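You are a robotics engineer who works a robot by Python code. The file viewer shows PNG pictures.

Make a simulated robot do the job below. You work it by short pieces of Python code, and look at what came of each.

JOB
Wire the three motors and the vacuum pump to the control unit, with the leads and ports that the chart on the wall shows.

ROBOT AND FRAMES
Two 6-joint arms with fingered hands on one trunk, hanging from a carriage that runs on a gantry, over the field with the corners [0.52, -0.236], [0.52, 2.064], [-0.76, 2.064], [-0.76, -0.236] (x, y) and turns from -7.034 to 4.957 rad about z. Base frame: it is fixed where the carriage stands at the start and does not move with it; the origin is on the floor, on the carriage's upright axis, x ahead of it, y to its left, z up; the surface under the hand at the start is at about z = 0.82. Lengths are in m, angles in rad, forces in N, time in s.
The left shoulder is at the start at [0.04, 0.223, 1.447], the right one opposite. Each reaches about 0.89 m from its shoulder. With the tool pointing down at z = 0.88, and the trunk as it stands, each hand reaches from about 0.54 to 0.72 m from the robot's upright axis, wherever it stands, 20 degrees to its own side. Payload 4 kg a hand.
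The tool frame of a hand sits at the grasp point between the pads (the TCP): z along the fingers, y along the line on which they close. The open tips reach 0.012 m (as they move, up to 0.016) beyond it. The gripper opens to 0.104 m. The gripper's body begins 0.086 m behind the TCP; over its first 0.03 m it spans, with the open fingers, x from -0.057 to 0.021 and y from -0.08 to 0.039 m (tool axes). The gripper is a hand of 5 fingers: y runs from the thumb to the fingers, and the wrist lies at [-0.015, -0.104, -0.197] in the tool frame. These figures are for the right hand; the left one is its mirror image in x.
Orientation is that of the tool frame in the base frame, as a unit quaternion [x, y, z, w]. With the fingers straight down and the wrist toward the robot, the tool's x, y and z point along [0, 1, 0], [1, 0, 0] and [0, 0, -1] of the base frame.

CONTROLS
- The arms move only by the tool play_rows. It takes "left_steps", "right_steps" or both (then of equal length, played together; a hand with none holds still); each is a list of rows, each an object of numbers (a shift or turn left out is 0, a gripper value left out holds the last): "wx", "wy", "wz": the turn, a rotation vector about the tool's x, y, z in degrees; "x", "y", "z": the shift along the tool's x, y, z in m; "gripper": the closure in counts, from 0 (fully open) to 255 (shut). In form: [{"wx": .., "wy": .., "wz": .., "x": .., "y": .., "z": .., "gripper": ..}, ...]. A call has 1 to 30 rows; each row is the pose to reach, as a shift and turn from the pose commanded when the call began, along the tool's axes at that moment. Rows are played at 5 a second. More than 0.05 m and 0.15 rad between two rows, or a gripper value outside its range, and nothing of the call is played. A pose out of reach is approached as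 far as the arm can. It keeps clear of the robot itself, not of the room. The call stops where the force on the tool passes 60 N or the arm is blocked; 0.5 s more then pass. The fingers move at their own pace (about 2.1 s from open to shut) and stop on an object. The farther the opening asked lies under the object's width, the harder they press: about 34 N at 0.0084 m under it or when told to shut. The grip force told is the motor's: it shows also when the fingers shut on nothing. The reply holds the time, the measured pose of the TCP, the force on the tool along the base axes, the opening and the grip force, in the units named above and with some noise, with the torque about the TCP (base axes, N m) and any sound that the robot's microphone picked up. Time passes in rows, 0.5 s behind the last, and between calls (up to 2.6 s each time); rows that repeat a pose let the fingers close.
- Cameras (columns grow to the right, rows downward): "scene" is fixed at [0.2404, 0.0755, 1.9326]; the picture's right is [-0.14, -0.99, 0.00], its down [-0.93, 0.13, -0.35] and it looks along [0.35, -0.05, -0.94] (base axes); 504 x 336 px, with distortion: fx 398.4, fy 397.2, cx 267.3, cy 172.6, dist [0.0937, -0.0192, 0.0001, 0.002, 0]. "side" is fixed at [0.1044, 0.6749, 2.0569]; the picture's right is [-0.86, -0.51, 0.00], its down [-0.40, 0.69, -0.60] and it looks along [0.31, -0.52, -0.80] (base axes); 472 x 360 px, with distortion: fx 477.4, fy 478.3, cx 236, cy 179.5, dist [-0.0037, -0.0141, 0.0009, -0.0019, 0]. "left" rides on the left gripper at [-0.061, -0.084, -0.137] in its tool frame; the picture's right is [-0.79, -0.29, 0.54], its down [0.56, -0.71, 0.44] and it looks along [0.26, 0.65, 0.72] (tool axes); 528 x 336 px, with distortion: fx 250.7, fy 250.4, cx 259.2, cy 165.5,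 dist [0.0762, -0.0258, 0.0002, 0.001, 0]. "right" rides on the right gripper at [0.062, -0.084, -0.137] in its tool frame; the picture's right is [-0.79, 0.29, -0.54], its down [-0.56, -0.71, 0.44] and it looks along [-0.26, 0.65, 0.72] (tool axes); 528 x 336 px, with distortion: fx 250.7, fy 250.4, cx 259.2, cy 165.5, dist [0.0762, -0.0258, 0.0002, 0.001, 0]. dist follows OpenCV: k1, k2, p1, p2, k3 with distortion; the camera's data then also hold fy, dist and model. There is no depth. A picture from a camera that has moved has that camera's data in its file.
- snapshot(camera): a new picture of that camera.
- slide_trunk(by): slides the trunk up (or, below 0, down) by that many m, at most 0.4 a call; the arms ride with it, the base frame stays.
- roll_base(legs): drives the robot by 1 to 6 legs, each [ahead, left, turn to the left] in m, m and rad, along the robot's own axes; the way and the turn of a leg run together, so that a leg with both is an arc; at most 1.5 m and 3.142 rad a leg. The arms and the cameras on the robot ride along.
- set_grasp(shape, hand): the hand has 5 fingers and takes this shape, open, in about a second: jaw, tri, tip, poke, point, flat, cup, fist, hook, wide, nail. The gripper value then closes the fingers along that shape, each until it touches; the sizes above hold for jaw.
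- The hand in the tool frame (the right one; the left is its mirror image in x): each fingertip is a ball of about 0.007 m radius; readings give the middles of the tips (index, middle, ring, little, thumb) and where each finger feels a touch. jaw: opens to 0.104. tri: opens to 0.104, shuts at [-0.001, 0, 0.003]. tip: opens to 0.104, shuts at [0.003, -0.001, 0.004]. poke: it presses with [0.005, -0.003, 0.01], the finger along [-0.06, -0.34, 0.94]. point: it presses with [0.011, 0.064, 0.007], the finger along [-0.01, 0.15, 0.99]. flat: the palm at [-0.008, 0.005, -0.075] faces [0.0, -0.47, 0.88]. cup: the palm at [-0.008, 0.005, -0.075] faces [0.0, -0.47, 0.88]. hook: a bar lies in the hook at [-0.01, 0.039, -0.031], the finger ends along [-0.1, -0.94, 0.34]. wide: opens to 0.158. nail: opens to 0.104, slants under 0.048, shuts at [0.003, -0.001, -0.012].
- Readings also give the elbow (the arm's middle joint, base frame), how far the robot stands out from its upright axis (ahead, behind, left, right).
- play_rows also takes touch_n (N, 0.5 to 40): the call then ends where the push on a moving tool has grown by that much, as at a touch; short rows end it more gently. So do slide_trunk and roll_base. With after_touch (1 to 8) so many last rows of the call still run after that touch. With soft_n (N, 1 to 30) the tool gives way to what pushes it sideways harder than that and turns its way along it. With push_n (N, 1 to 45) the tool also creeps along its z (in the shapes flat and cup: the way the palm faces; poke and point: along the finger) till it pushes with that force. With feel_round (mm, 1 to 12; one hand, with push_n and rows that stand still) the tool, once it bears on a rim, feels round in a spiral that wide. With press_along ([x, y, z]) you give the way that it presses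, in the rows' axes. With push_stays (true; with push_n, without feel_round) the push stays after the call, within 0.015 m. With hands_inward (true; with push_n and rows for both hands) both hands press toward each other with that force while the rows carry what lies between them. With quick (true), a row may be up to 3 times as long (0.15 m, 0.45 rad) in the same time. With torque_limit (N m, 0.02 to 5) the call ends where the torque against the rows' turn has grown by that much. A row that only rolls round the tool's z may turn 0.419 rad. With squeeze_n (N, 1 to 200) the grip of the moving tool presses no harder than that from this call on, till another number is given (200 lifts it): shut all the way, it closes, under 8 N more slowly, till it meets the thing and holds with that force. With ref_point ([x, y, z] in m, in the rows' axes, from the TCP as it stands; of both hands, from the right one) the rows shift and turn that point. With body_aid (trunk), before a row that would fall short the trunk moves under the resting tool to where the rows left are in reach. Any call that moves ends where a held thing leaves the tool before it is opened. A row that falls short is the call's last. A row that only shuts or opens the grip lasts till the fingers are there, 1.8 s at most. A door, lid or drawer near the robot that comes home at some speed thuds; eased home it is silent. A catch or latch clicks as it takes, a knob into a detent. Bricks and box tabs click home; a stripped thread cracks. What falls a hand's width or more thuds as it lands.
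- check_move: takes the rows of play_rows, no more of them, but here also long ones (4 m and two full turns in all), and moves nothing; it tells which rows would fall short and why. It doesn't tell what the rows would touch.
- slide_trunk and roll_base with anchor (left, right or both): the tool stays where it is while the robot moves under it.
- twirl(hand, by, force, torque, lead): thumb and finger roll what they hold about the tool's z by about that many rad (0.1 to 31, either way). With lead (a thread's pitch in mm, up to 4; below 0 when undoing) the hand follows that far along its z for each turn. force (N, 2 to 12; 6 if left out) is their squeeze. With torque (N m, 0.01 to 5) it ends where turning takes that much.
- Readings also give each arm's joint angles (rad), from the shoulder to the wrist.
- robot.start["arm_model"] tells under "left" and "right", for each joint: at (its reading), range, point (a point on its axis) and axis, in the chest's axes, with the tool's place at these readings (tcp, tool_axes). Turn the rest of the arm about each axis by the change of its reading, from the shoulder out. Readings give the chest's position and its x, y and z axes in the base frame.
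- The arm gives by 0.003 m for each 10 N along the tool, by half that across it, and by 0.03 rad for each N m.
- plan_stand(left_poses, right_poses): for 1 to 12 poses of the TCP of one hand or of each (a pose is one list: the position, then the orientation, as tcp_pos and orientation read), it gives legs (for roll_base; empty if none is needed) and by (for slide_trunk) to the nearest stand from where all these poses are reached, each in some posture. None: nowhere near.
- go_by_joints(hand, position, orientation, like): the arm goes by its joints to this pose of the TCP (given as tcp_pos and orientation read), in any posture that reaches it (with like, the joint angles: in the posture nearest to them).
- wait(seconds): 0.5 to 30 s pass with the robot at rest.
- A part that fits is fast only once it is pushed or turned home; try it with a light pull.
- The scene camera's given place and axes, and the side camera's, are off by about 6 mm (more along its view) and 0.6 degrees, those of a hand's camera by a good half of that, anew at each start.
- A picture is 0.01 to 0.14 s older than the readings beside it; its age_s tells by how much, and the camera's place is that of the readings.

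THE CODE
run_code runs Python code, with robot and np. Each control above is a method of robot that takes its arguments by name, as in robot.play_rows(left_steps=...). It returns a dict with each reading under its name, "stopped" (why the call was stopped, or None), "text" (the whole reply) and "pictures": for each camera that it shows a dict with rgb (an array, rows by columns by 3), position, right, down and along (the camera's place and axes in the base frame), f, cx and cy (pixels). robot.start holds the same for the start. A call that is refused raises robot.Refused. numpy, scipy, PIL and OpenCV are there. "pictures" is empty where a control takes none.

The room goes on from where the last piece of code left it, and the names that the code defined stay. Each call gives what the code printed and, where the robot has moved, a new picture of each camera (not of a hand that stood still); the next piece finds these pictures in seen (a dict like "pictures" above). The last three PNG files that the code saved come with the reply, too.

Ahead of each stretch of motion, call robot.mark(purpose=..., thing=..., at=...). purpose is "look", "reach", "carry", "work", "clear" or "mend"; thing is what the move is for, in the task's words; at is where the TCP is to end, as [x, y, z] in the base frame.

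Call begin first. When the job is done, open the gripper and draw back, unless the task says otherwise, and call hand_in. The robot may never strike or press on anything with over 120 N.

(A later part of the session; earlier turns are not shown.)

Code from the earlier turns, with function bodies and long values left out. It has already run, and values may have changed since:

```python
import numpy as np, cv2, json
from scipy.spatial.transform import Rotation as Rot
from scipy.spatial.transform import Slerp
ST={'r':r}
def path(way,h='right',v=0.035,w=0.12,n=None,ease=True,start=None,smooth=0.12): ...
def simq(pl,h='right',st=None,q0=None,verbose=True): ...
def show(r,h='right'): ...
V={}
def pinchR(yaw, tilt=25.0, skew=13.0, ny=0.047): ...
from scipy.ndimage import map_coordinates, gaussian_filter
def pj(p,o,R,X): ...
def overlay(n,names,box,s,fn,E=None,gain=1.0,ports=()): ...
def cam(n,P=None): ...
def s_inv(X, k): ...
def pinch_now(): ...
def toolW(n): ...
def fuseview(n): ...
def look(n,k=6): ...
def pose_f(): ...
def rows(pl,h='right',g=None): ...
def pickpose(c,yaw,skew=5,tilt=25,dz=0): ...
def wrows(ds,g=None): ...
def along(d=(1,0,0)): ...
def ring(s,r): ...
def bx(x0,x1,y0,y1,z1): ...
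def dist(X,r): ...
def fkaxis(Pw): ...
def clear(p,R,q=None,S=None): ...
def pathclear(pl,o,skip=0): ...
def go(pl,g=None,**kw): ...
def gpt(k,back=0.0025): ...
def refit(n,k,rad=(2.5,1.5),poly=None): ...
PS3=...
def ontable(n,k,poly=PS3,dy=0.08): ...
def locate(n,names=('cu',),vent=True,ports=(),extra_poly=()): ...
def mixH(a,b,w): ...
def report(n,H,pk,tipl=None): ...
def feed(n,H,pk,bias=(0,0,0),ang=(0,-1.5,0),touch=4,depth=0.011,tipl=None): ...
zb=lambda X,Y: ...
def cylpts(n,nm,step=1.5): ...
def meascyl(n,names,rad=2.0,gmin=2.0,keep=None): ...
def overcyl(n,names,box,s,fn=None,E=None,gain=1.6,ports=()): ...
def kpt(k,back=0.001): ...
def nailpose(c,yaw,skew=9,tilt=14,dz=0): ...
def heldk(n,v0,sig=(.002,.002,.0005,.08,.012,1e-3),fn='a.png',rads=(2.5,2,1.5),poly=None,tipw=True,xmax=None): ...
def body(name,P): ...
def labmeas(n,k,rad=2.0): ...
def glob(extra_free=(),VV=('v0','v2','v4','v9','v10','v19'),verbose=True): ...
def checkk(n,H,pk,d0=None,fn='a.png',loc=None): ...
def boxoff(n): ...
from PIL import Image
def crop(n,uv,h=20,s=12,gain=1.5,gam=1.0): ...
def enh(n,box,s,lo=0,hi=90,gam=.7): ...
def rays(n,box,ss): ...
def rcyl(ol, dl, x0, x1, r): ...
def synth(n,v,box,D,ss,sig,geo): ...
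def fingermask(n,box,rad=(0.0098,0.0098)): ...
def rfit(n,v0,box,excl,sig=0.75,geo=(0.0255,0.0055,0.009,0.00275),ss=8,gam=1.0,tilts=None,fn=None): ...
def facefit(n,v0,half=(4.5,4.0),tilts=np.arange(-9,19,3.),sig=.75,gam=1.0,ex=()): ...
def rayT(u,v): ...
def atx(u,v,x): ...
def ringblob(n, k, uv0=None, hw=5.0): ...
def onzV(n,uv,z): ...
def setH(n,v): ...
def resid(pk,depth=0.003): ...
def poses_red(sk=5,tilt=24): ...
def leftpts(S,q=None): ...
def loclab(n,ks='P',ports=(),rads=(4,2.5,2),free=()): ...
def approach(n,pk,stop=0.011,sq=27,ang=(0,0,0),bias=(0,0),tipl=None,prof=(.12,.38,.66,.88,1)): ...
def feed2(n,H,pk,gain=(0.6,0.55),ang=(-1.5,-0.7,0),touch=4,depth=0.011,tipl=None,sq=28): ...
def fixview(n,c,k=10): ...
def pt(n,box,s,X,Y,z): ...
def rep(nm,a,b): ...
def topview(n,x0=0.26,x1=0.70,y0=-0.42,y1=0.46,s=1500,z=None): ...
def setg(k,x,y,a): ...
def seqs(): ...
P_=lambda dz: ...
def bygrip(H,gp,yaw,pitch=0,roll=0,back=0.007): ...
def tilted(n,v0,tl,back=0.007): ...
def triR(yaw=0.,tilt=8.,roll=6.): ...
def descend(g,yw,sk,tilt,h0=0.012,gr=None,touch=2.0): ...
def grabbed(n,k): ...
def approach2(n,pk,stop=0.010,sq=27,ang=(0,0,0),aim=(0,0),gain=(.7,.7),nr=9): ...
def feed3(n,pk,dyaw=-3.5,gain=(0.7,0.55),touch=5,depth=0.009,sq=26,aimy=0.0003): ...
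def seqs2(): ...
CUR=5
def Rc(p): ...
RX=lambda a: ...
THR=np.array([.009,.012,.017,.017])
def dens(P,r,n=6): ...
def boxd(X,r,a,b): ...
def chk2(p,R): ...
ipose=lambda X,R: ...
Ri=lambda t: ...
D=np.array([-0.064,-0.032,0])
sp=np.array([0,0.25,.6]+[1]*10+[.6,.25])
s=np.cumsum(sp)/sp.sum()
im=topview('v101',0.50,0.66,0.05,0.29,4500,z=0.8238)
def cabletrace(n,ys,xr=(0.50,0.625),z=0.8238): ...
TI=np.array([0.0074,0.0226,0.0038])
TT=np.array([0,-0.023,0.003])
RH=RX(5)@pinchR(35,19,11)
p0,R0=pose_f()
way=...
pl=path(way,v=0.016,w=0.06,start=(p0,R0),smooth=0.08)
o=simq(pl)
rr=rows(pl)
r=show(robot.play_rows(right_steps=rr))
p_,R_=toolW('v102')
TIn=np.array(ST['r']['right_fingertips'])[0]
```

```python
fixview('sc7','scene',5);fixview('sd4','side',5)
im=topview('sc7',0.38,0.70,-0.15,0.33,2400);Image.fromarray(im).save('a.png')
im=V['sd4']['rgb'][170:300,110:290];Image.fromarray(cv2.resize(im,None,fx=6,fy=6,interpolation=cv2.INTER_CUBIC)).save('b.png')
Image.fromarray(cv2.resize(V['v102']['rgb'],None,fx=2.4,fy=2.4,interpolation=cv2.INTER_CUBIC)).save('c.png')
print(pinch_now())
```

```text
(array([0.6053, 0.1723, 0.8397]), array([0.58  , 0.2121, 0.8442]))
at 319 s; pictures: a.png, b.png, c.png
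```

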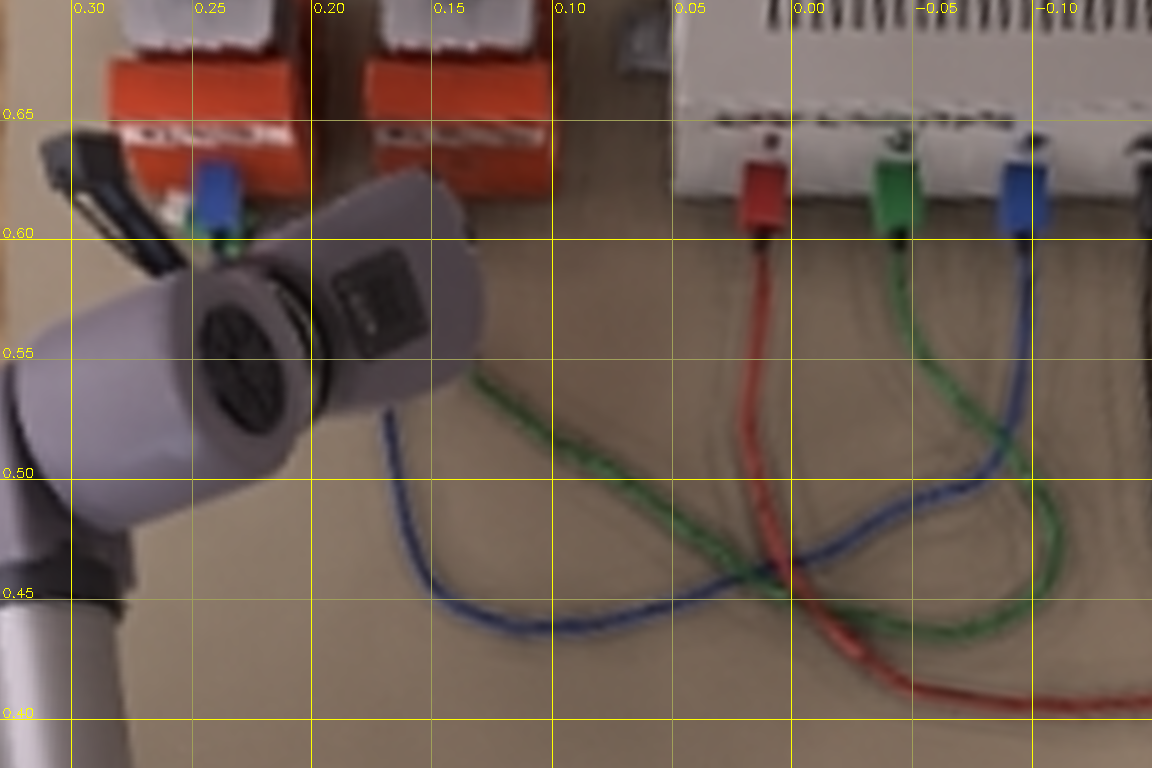

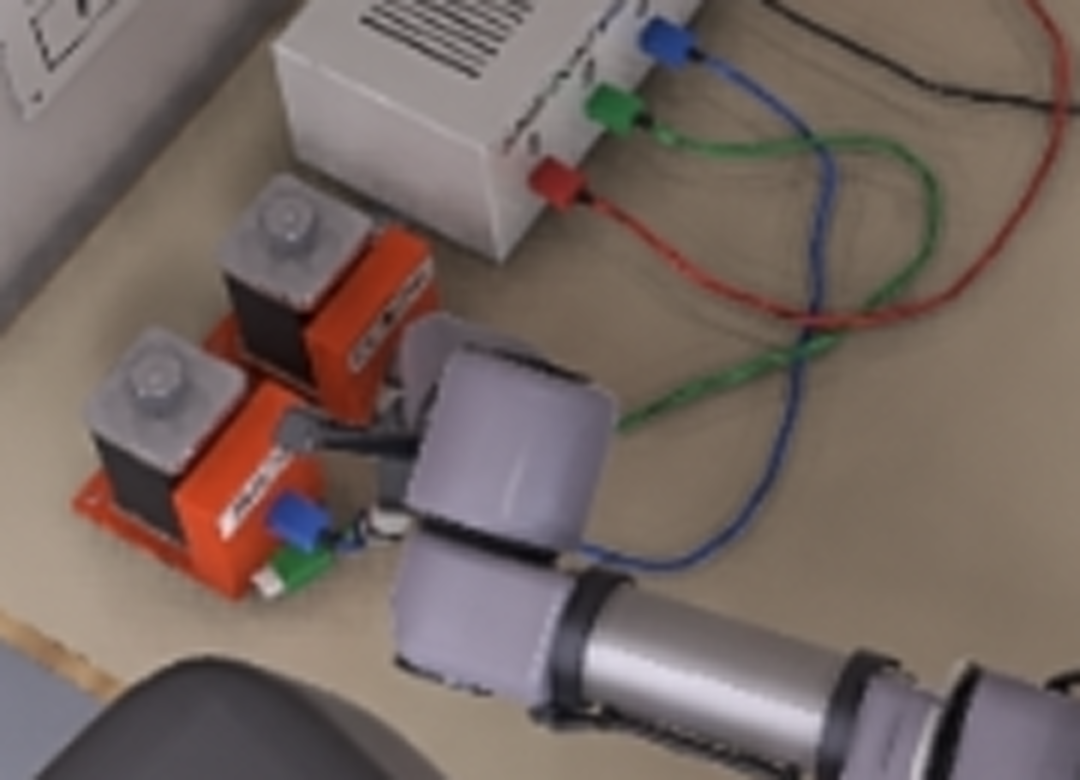

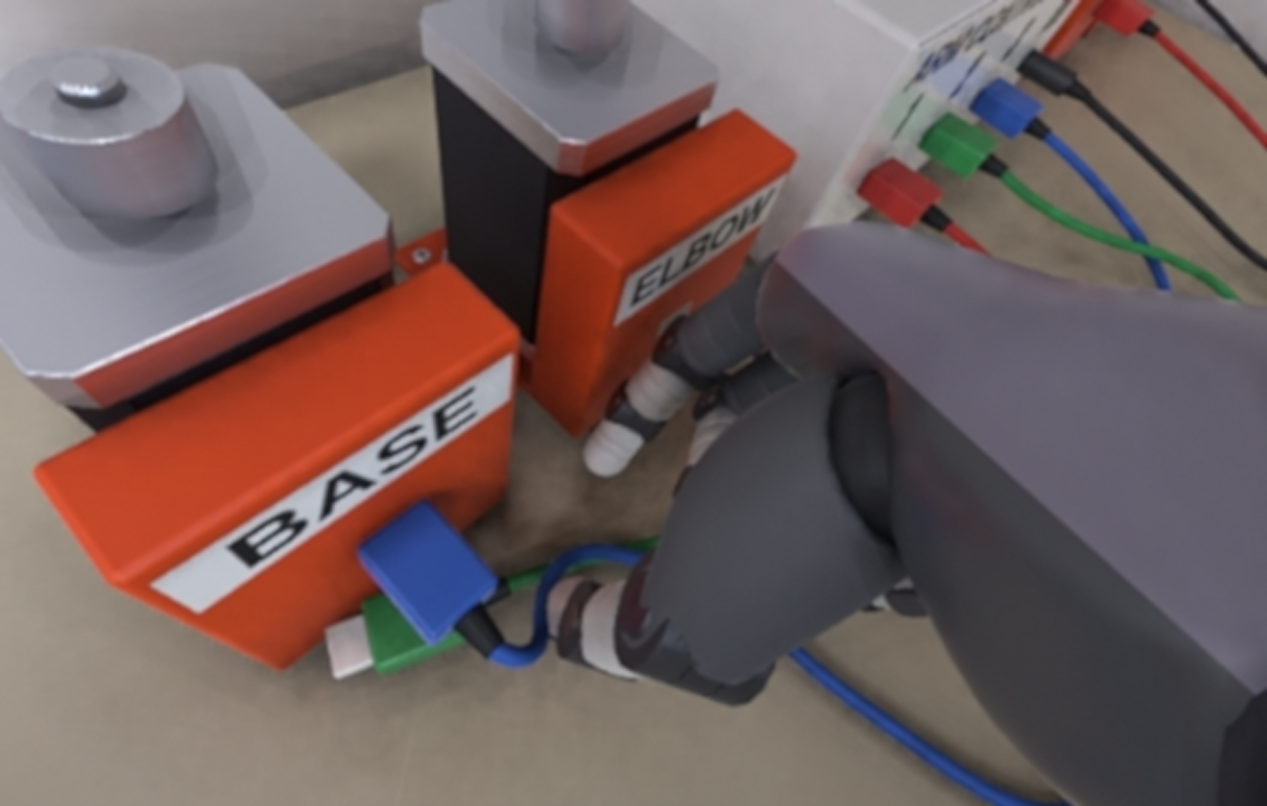

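```python
p0,R0=pose_f()
way=[(np.array([0.565,0.204,0.846]),R0),(np.array([0.549,0.221,0.858]),R0),(np.array([0.546,0.221,0.893]),R0)]
pl=path(way,v=0.013,w=0.06,start=(p0,R0),smooth=0.1)
robot.mark(purpose='mend',thing='free the thumb from the blue cable',at=[0.546,0.221,0.893])
rr=rows(pl)
for i,a in enumerate(rr): a['gripper']=178 if i<2 else 150
print(len(rr),robot.check_move(right_steps=rr)['text'].split('\n')[0])
r=show(robot.play_rows(right_steps=rr))
look('v103',4);fixview('sc8','scene',4);fixview('sd5','side',4)
Image.fromarray(topview('sc8',0.38,0.70,-0.15,0.33,2400)).save('a.png')
Image.fromarray(topview('v103',0.44,0.66,0.02,0.32,3500,z=0.8238)).save('b.png')
Image.fromarray(cv2.resize(V['v103']['rgb'],None,fx=2.4,fy=2.4,interpolation=cv2.INTER_CUBIC)).save('c.png')
```

```text
9 every row is in reach
t 321.1 stopped: None | pos [0.5458, 0.2231, 0.8926] q [0.96, 0.202, 0.164, -0.1] F [-0.2, 0.6, -1.0] M [0.0, -0.01, 0.01] w 0.0427 grip 0.0
    right_fingertips: [[0.0078, 0.0274, 0.004], [-0.0093, -0.0041, -0.0471], [-0.025, -0.0069, -0.055], [-0.0419, -0.0091, -0.0628], [0.0005, -0.0303, 0.0032]]
    right_joint angles: [-0.171, 0.447, 0.0, 1.794, -0.066, -1.234, 1.651]
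    right joints allow a turn about the tool's z of: [1.396, -1.222]
at 321 s; pictures: scene, right, side, a.png, b.png, c.png
```

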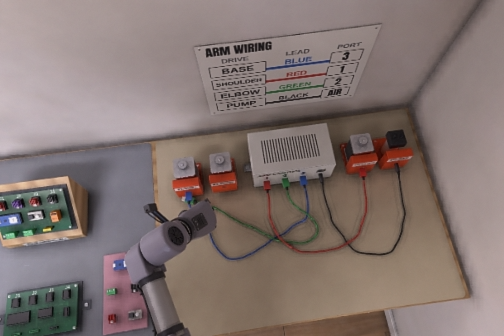

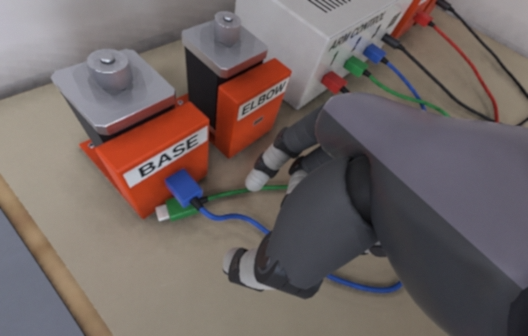

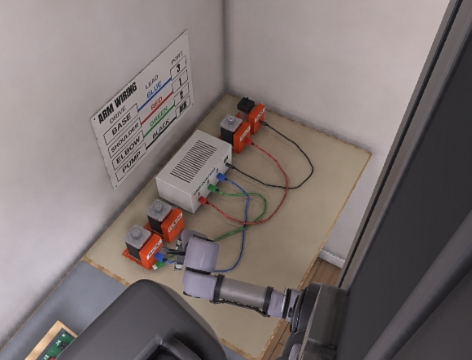

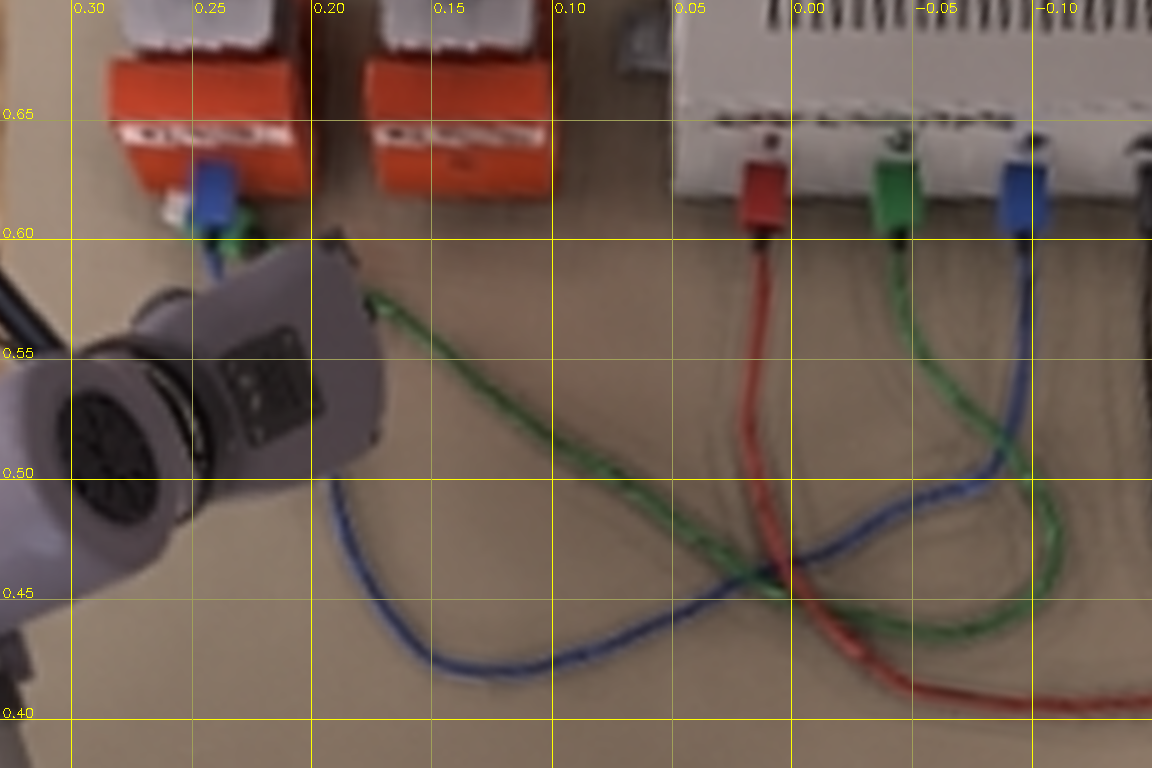

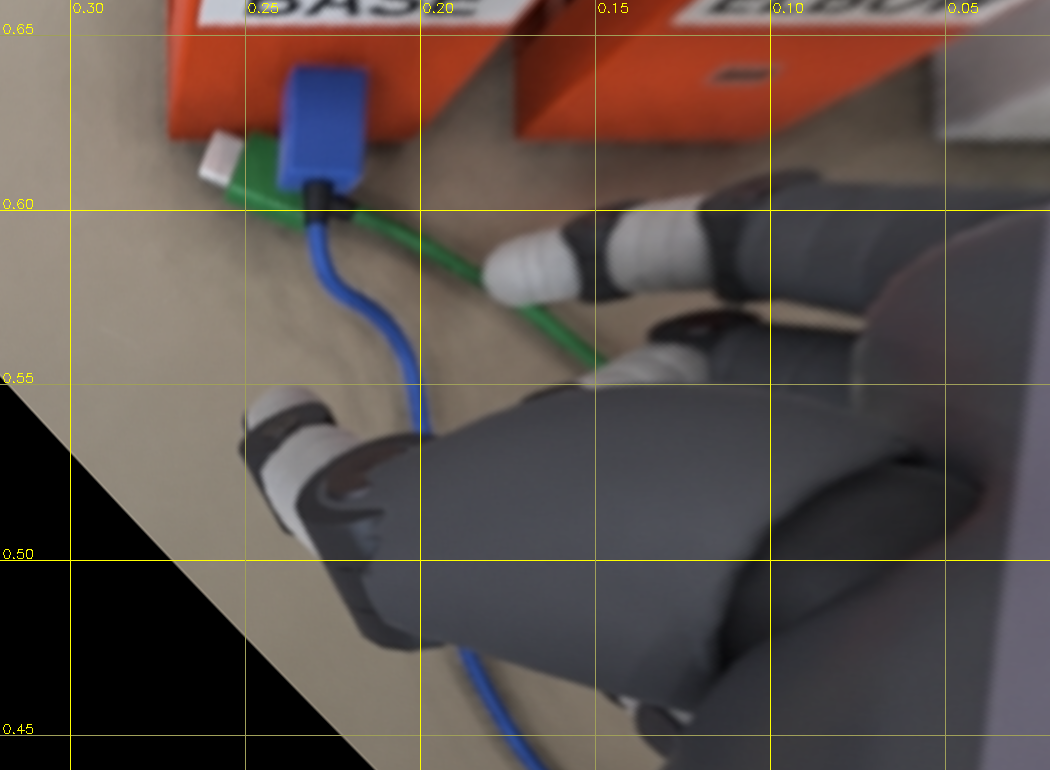

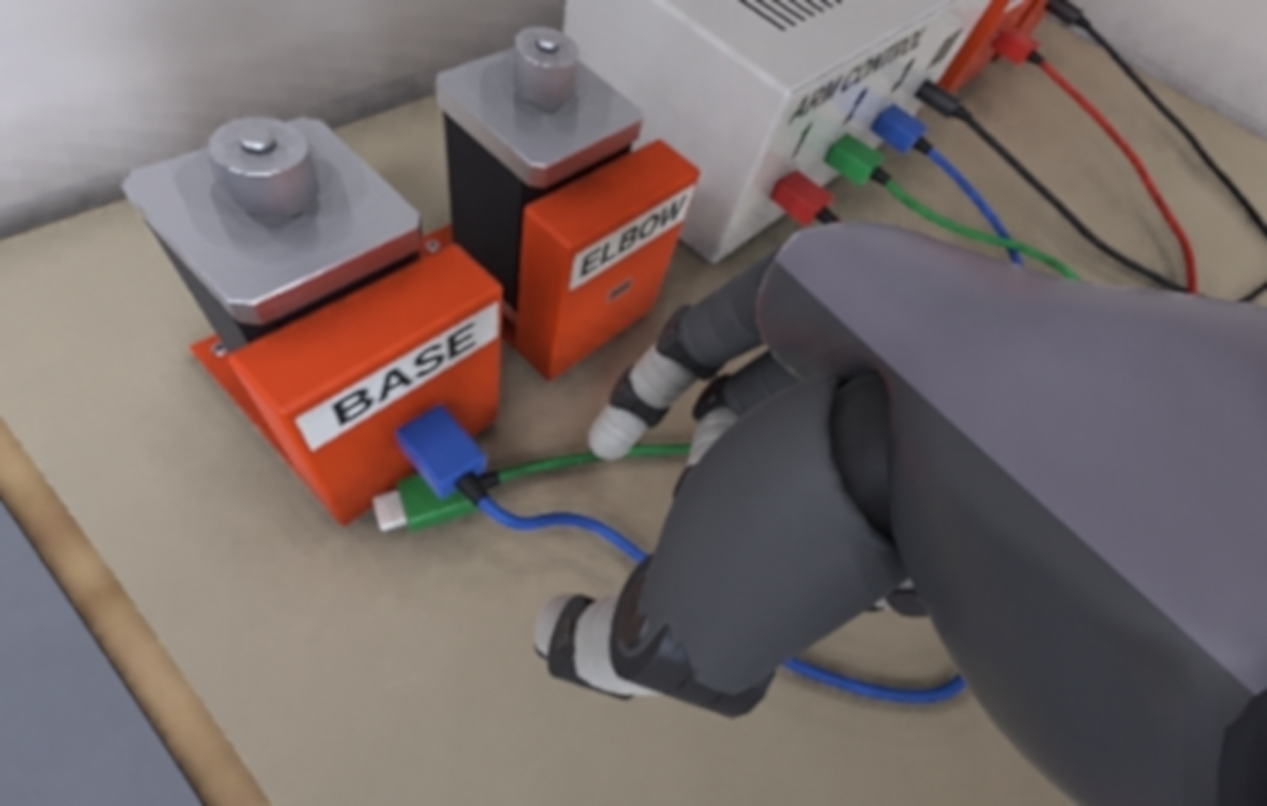

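```python
print(cabletrace('v103',[.21,.2,.19,.185,.168,.164,.16,.155]))
print(cabletrace('sc8',[.17,.16,.15,.14,.12,.10],xr=(0.47,0.60)))
gc=s_inv([0.5665,0.163,0.8285],CUR);YC=53
P_=lambda dz:pickpose(gc,YC,8,15,dz)
p0,R0=pose_f();sl=Slerp([0,1],Rot.from_matrix([R0,P_(0)[1]]))
way=[(P_(0.055)[0]+[-0.003,0.004,0],Ri(.75)),P_(0.030),P_(0.014)]
pl=path(way,v=0.017,w=0.08,start=(p0,R0),smooth=0.12)
TT=np.array([0,-0.018,0.003]);THP=np.array([TT,[0,-0.03,-0.018],[0,-0.038,-0.045],[0,-0.035,-0.07]])
BC=dens(np.array([[0.585,0.237,0.86],[0.565,0.228,0.858],[0.55,0.212,0.855],[0.52,0.203,0.85],[0.50,0.193,0.84],[0.45,0.175,0.825]]),np.full(6,0.0025))[0]
def thumbblue(p,R):
    P,r=dens(THP,THR);X=P@R.T+p;return round(float((np.linalg.norm(X[:,None]-BC[None],axis=2)-r[:,None]).min()*1e3-2.5),1)
for p,R in pl+[P_(0)]: print(p.round(3),thumbblue(p,R))
o=simq(pl+[P_(0)]);pathclear(pl+[P_(0)],o)
```

```text
[(0.21, 0.5913, 8.0, 41), (0.2, 0.5858, 10.8, 49), (0.19, 0.5845, 4.6, 43), (0.185, 0.5818, 4.2, 34), (0.168, 0.5706, 5.0, 49), (0.164, 0.5679, 5.8, 52), (0.16, 0.5646, 5.6, 51), (0.155, 0.5608, 5.4, 43)]
[(0.17, 0.5725, 5.6, 13), (0.16, 0.5654, 5.0, 6), (0.15, 0.5577, 4.8, 7), (0.14, 0.5495, 4.0, 4), (0.12, 0.5316, 4.6, 6), (0.1, 0.5165, 2.8, 3)]
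[0.547 0.218 0.892] 29.8
[0.55  0.208 0.891] 25.4
[0.553 0.194 0.889] 22.3
[0.556 0.179 0.888] 24.6
[0.56  0.167 0.885] 29.7
[0.562 0.16  0.875] 30.1
[0.563 0.158 0.861] 26.3
[0.564 0.158 0.85 ] 22.5
[0.564 0.158 0.845] 20.5
[0.564 0.158 0.831] 16.7
right 10 rows; max err 0.0000 min margin 0.73 end q [-0.13  0.56  1.47  0.12 -0.84  1.22] joints min y 0.164 max x 0.480 min z 0.979 elbow [0.14 0.21 1.09] wrist [0.45 0.18 1.02]
clearance {'wrist': ('E', 0.119), 'cam': ('B', 0.109), 'thumb': ('E', 0.069), 'fing': ('E', 0.02), 'fore': ('B', 0.154)}
at 321 s; pictures: none, as the robot has not moved
```

```python
gc=s_inv([0.5672,0.163,0.8285],CUR)
way=[(P_(0.055)[0]+[-0.003,0.004,0],Ri(.75)),P_(0.030),P_(0.014)]
pl=path(way,v=0.017,w=0.08,start=(p0,R0),smooth=0.12)
robot.mark(purpose='reach',thing='green cable just behind its plug',at=[float(a) for a in P_(0)[0]])
r=go(pl,g=195)
look('v104',3)
print(cabletrace('v104',[.2,.19,.18,.17,.163,.155]),pinch_now())
Image.fromarray(cv2.resize(V['v104']['rgb'][90:300,110:380],None,fx=4.4,fy=4.4,interpolation=cv2.INTER_CUBIC)).save('a.png')
```

```text
right 9 rows; max err 0.0000 min margin 0.73 end q [-0.15  0.58  1.52  0.14 -0.87  1.24] joints min y 0.164 max x 0.480 min z 0.993 elbow [0.14 0.2  1.09] wrist [0.45 0.18 1.04]
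clearance {'wrist': ('E', 0.127), 'cam': ('B', 0.118), 'thumb': ('E', 0.068), 'fing': ('E', 0.019), 'fore': ('B', 0.161)}
t 323.4 stopped: None | pos [0.5647, 0.1564, 0.8464] q [0.915, 0.381, 0.112, -0.073] F [0.5, 1.0, 0.3] M [-0.01, -0.01, -0.01] w 0.0249 grip 0.1
    right_fingertips: [[0.0068, 0.0185, 0.0036], [-0.0101, -0.0038, -0.0468], [-0.025, -0.0069, -0.055], [-0.0419, -0.0091, -0.0628], [-0.0004, -0.02, 0.0037]]
    right_joint angles: [-0.145, 0.585, 0.0, 1.515, 0.141, -0.869, 1.237]
    right joints allow a turn about the tool's z of: [2.094, -0.873]
[(0.2, 0.582, 12.2, 60), (0.19, 0.5845, 4.6, 62), (0.18, 0.5786, 4.6, 64), (0.17, 0.5726, 4.6, 60), (0.163, 0.5673, 4.6, 56), (0.155, 0.5614, 3.8, 46)] (array([0.5831, 0.1489, 0.8438]), array([0.5507, 0.1709, 0.8437]))
at 323 s; pictures: scene, right, side, a.png
```

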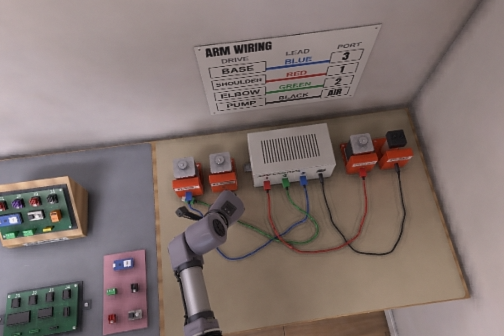

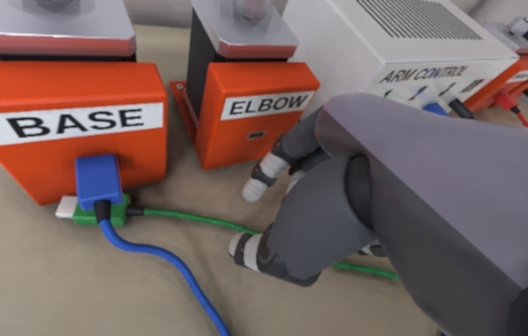

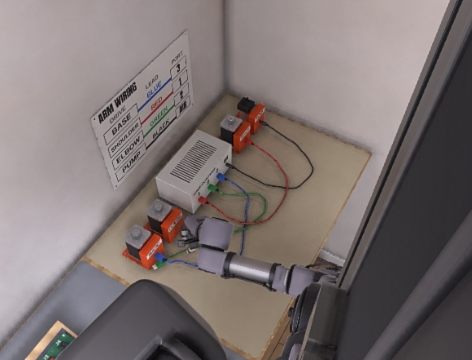

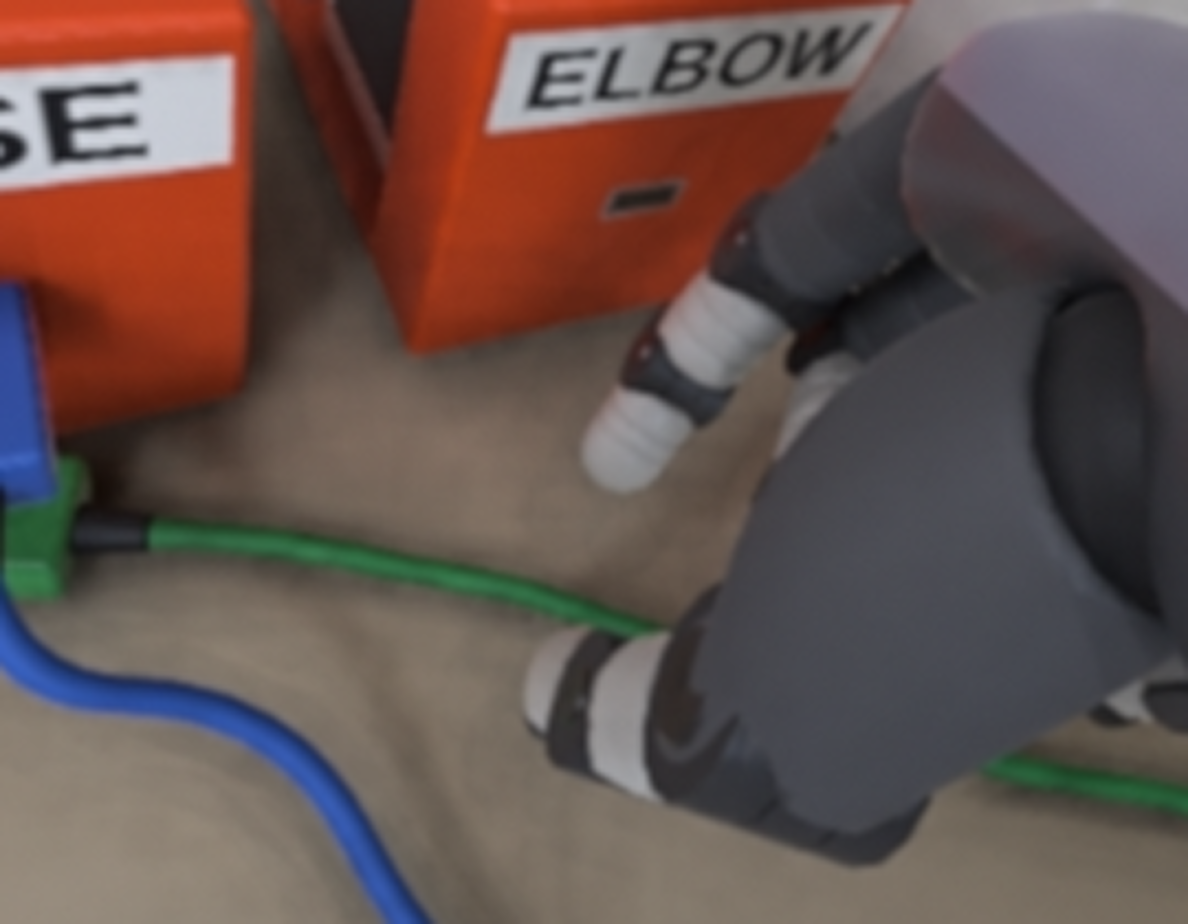

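```python
r=descend(gc,YC,8,15,h0=0.010,touch=2.0)
r=show(robot.play_rows(right_steps=[{'gripper':255}]*3,squeeze_n=10))
look('v105',3)
print(pinch_now())
Image.fromarray(cv2.resize(V['v105']['rgb'][150:280,150:320],None,fx=7,fy=7,interpolation=cv2.INTER_CUBIC)).save('a.png')
```

```text
right 9 rows; max err 0.0000 min margin 0.95 end q [-0.13  0.55  1.45  0.12 -0.83  1.22] joints min y 0.164 max x 0.480 min z 0.975 elbow [0.14 0.21 1.09] wrist [0.45 0.18 1.02]
clearance {'wrist': ('E', 0.117), 'cam': ('B', 0.106), 'thumb': ('E', 0.068), 'fing': ('E', 0.019), 'fore': ('B', 0.151)}
t 325.3 stopped: stopped in row 7 (right hand): the force on the tool changed by as much as was asked; the commanded pose now lies on the row's line, as far along as the tool got | pos [0.5645, 0.1573, 0.8307] q [0.913, 0.386, 0.11, -0.069] F [0.3, 0.0, -0.8] M [0.0, -0.01, 0.0] w 0.025 grip 0.0
    right_fingertips: [[0.0067, 0.018, 0.0037], [-0.0101, -0.0038, -0.0468], [-0.025, -0.0069, -0.055], [-0.0419, -0.0091, -0.0628], [-0.0004, -0.02, 0.0037]]
    right_touch: [[0.0025, 0.0197, 0.0119], -, -, -, -]
    right_joint angles: [-0.129, 0.557, 0.0, 1.464, 0.119, -0.833, 1.213]
    right joints allow a turn about the tool's z of: [2.094, -0.698]
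    stopped in row 7 (right hand): the force on the tool changed by as much as was asked; the commanded pose now lies on the row's line, as far along as the tool got
tips (array([0.5826, 0.1502, 0.8281]), array([0.5504, 0.1717, 0.8278])) aim [0.5669 0.1615 0.8285]
t 326.4 stopped: None | pos [0.5631, 0.1574, 0.8325] q [0.914, 0.385, 0.11, -0.071] F [-1.1, 0.3, 1.6] M [-0.02, 0.01, 0.0] w 0.0001 grip 0.9
    right_mean force: [-0.07, 0.29, 1.1]
    right_fingertips: [[0.0059, 0.0071, 0.005], [-0.0101, -0.0038, -0.0468], [-0.025, -0.0069, -0.055], [-0.0419, -0.0091, -0.0628], [0.0001, -0.0103, 0.0038]]
    right_touch: [-, -, -, -, [-0.0053, -0.0116, 0.0115]]
    right_joint angles: [-0.133, 0.559, 0.0, 1.47, 0.119, -0.834, 1.215]
    right joints allow a turn about the tool's z of: [2.094, -0.698]
(array([0.5729, 0.1576, 0.8289]), array([0.5563, 0.1654, 0.8293]))
at 326 s; pictures: scene, right, side, a.png
```

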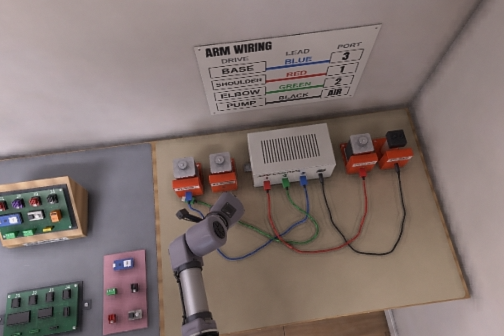

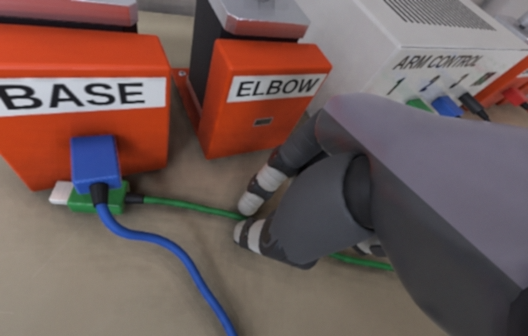

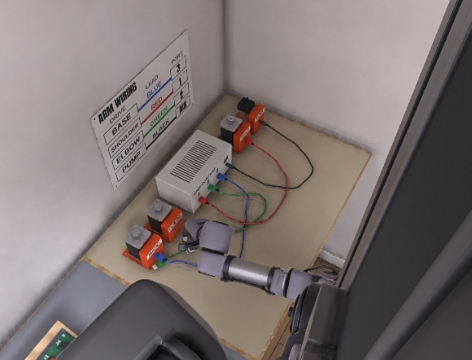

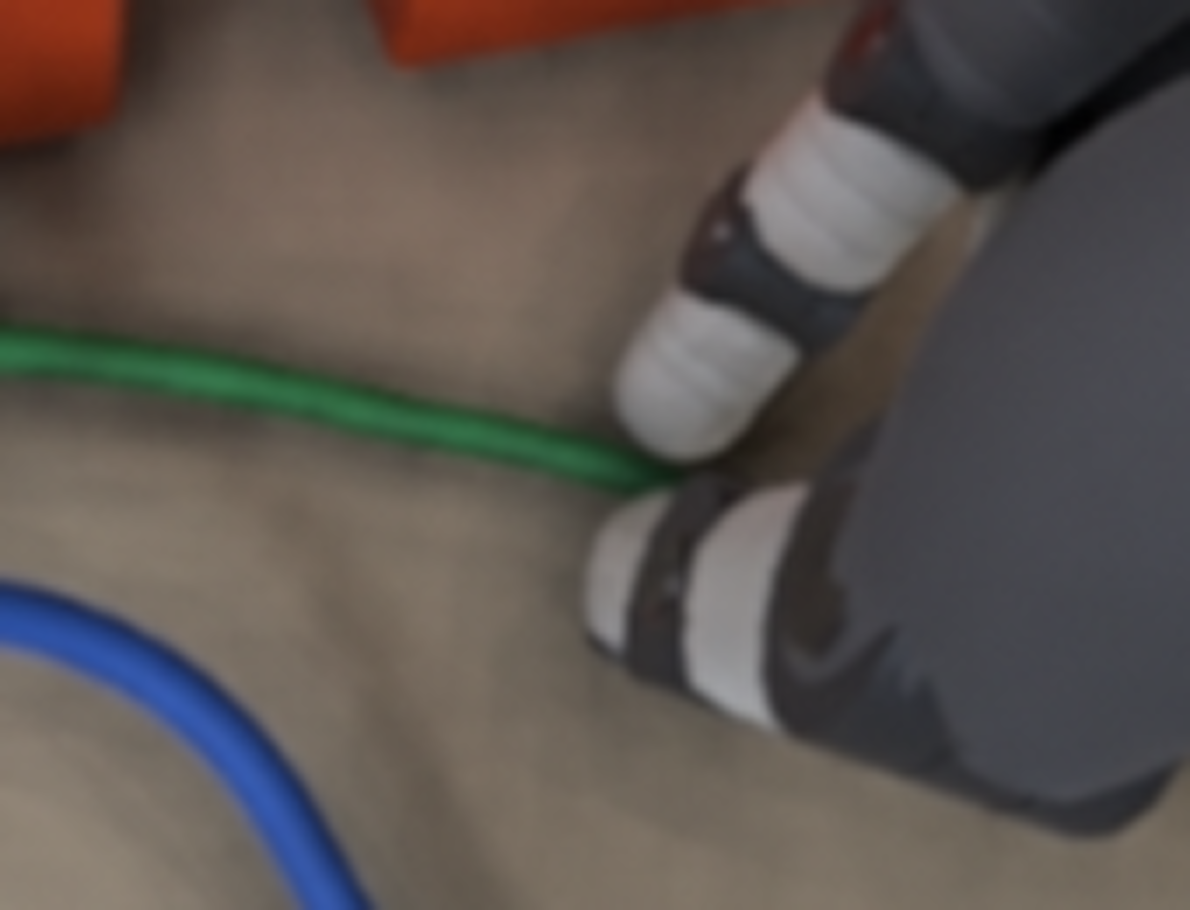

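```python
r=show(robot.play_rows(right_steps=[{'gripper':255}]*3,squeeze_n=10))
look('v106',3)
print(pinch_now())
Image.fromarray(cv2.resize(V['v106']['rgb'][150:280,150:320],None,fx=7,fy=7,interpolation=cv2.INTER_CUBIC)).save('a.png')
```

```text
t 327.5 stopped: None | pos [0.5642, 0.1577, 0.8326] q [0.913, 0.386, 0.111, -0.07] F [-0.1, 2.4, 2.9] M [0.01, 0.0, -0.02] w 0.0 grip 9.6
    right_mean force: [0.36, 1.19, 1.96]
    right_fingertips: [[0.0057, -0.0033, 0.0024], [-0.0101, -0.0042, -0.0549], [-0.0255, -0.0059, -0.0642], [-0.0421, -0.0079, -0.0682], [-0.0035, -0.0022, 0.0036]]
    right_joint angles: [-0.133, 0.559, 0.0, 1.47, 0.119, -0.834, 1.216]
    right joints allow a turn about the tool's z of: [2.094, -0.698]
(array([0.566 , 0.1644, 0.8319]), array([0.5608, 0.1576, 0.8283]))
at 330 s; pictures: scene, side, a.png
```

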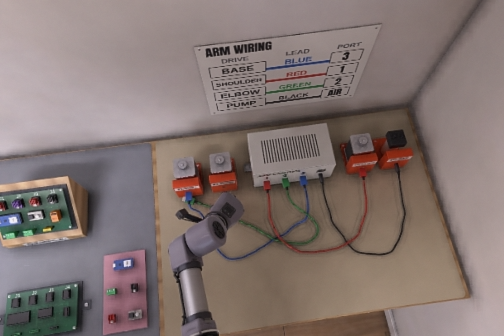

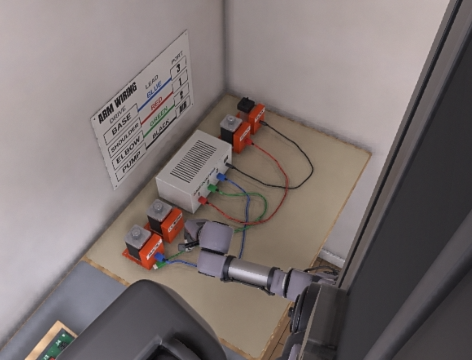

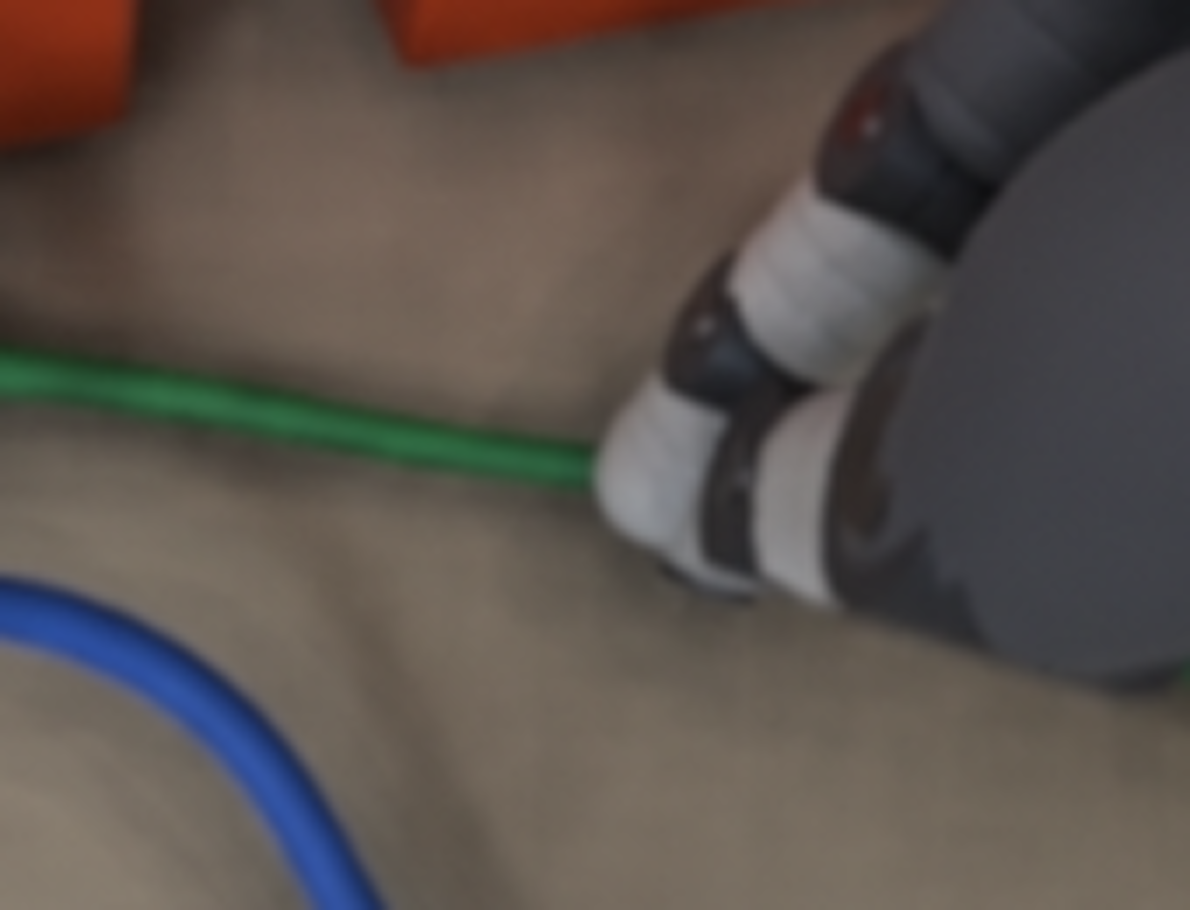

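```python
setg('grL',0.6075,0.2385,69);E=refit('v106','grL',(3,2,1.5),poly=PS3)
dirc=np.array([-np.cos(np.radians(58)),-np.sin(np.radians(58)),0])
robot.mark(purpose='work',thing='draw the green plug out by its cable',at=[float(a) for a in pose_f()[0]+0.085*dirc])
r=show(robot.play_rows(right_steps=wrows([dirc*t for t in(0.001,0.004,0.008,0.012,0.016,0.019,0.02)]),squeeze_n=10))
look('v107',3)
print(pinch_now())
overlay('v107',['ggrL','GgrL'],(0,120,320,290),3.5 if False else 4,'a.png',None,gain=1.2)
```

```text
grL [0.6061 0.2388] 67.5
t 332.3 stopped: None | pos [0.5547, 0.1402, 0.8324] q [0.913, 0.386, 0.111, -0.07] F [1.2, 2.1, 2.6] M [0.03, -0.07, 0.02] w 0.0 grip 10.7
    right_fingertips: [[0.005, -0.002, 0.0029], [-0.0097, -0.0021, -0.0599], [-0.0263, -0.0039, -0.0658], [-0.043, -0.0061, -0.0712], [-0.0033, 0.0, 0.0033]]
    right_joint angles: [-0.171, 0.602, 0.0, 1.473, 0.152, -0.801, 1.234]
    right joints allow a turn about the tool's z of: [2.094, -0.698]
(array([0.5571, 0.1457, 0.831 ]), array([0.553 , 0.1386, 0.8284]))
at 334 s; pictures: scene, right, side, a.png
```

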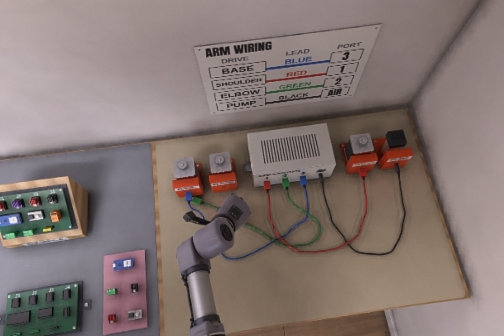

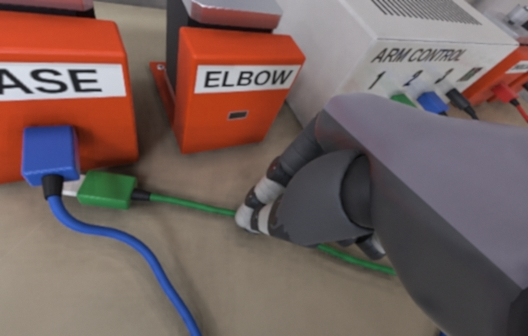

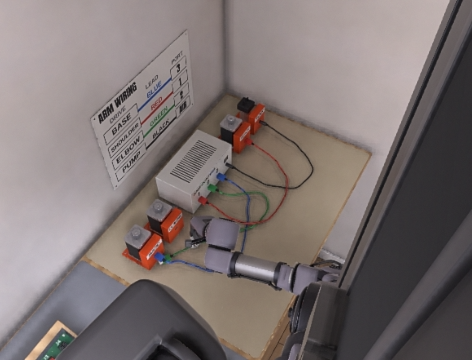

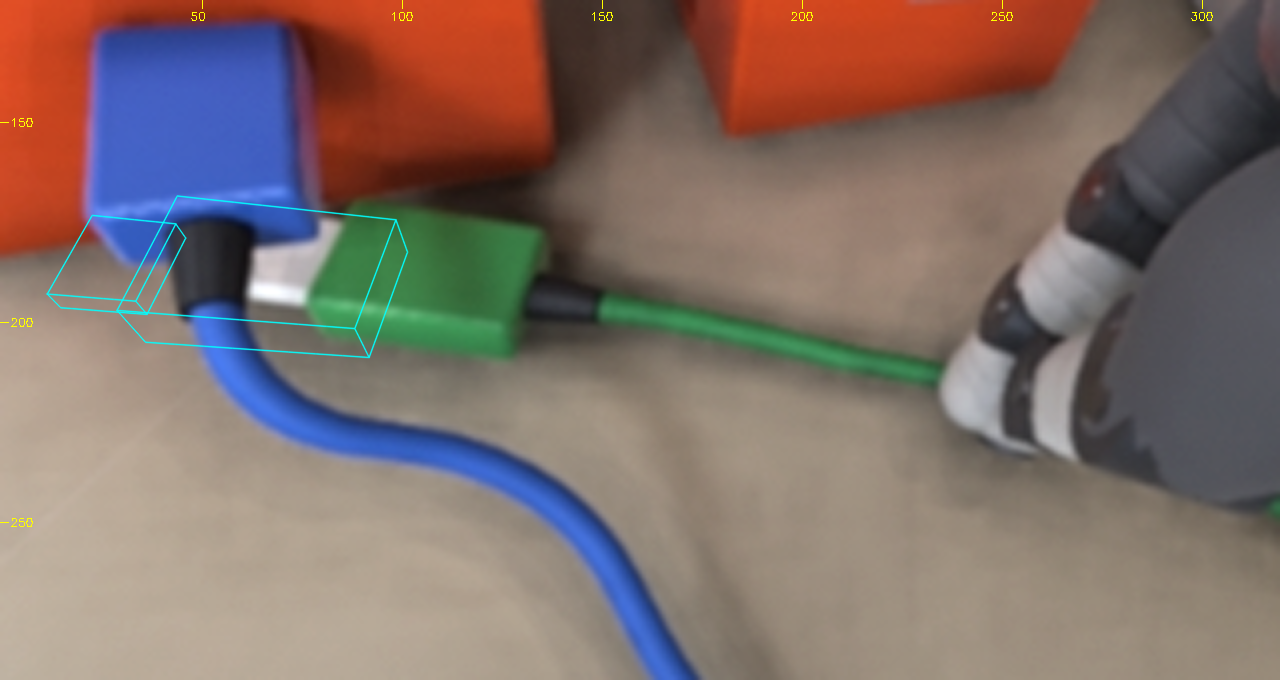

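```python
dirc=np.array([-np.cos(np.radians(53)),-np.sin(np.radians(53)),0]);sp=np.array([.25,.6]+[1]*8+[.6,.25]);s=np.cumsum(sp)/sp.sum()
r=show(robot.play_rows(right_steps=wrows([dirc*0.058*t for t in s]),squeeze_n=10))
look('v108',4);fixview('sc9','scene',4)
print(pinch_now())
setg('grL',0.5635,0.173,60);E=refit('v108','grL',(5,3,2,1.5),poly=PS3)
overlay('v108',['ggrL','GgrL'],(0,100,320,330),4,'a.png',E,gain=1.2)
Image.fromarray(topview('sc9',0.36,0.70,-0.2,0.33,2200)).save('b.png')
Image.fromarray(topview('v108',0.44,0.66,0.02,0.30,3500,z=0.8265)).save('c.png')
```

```text
t 339.0 stopped: None | pos [0.5178, 0.0956, 0.8321] q [0.913, 0.386, 0.112, -0.07] F [0.4, 2.4, 3.4] M [0.04, -0.02, 0.01] w 0.0 grip 10.5
    right_fingertips: [[0.005, -0.002, 0.0029], [-0.0097, -0.0021, -0.0599], [-0.0263, -0.0039, -0.0658], [-0.043, -0.0061, -0.0712], [-0.0026, -0.0005, 0.0014]]
    right_joint angles: [-0.323, 0.738, 0.0, 1.485, 0.232, -0.681, 1.323]
    right joints allow a turn about the tool's z of: [2.094, -0.524]
(array([0.5202, 0.1011, 0.8307]), array([0.5159, 0.0945, 0.8301]))
grL [0.5648 0.172 ] 63.4
at 344 s; pictures: scene, right, side, a.png, b.png, c.png
```

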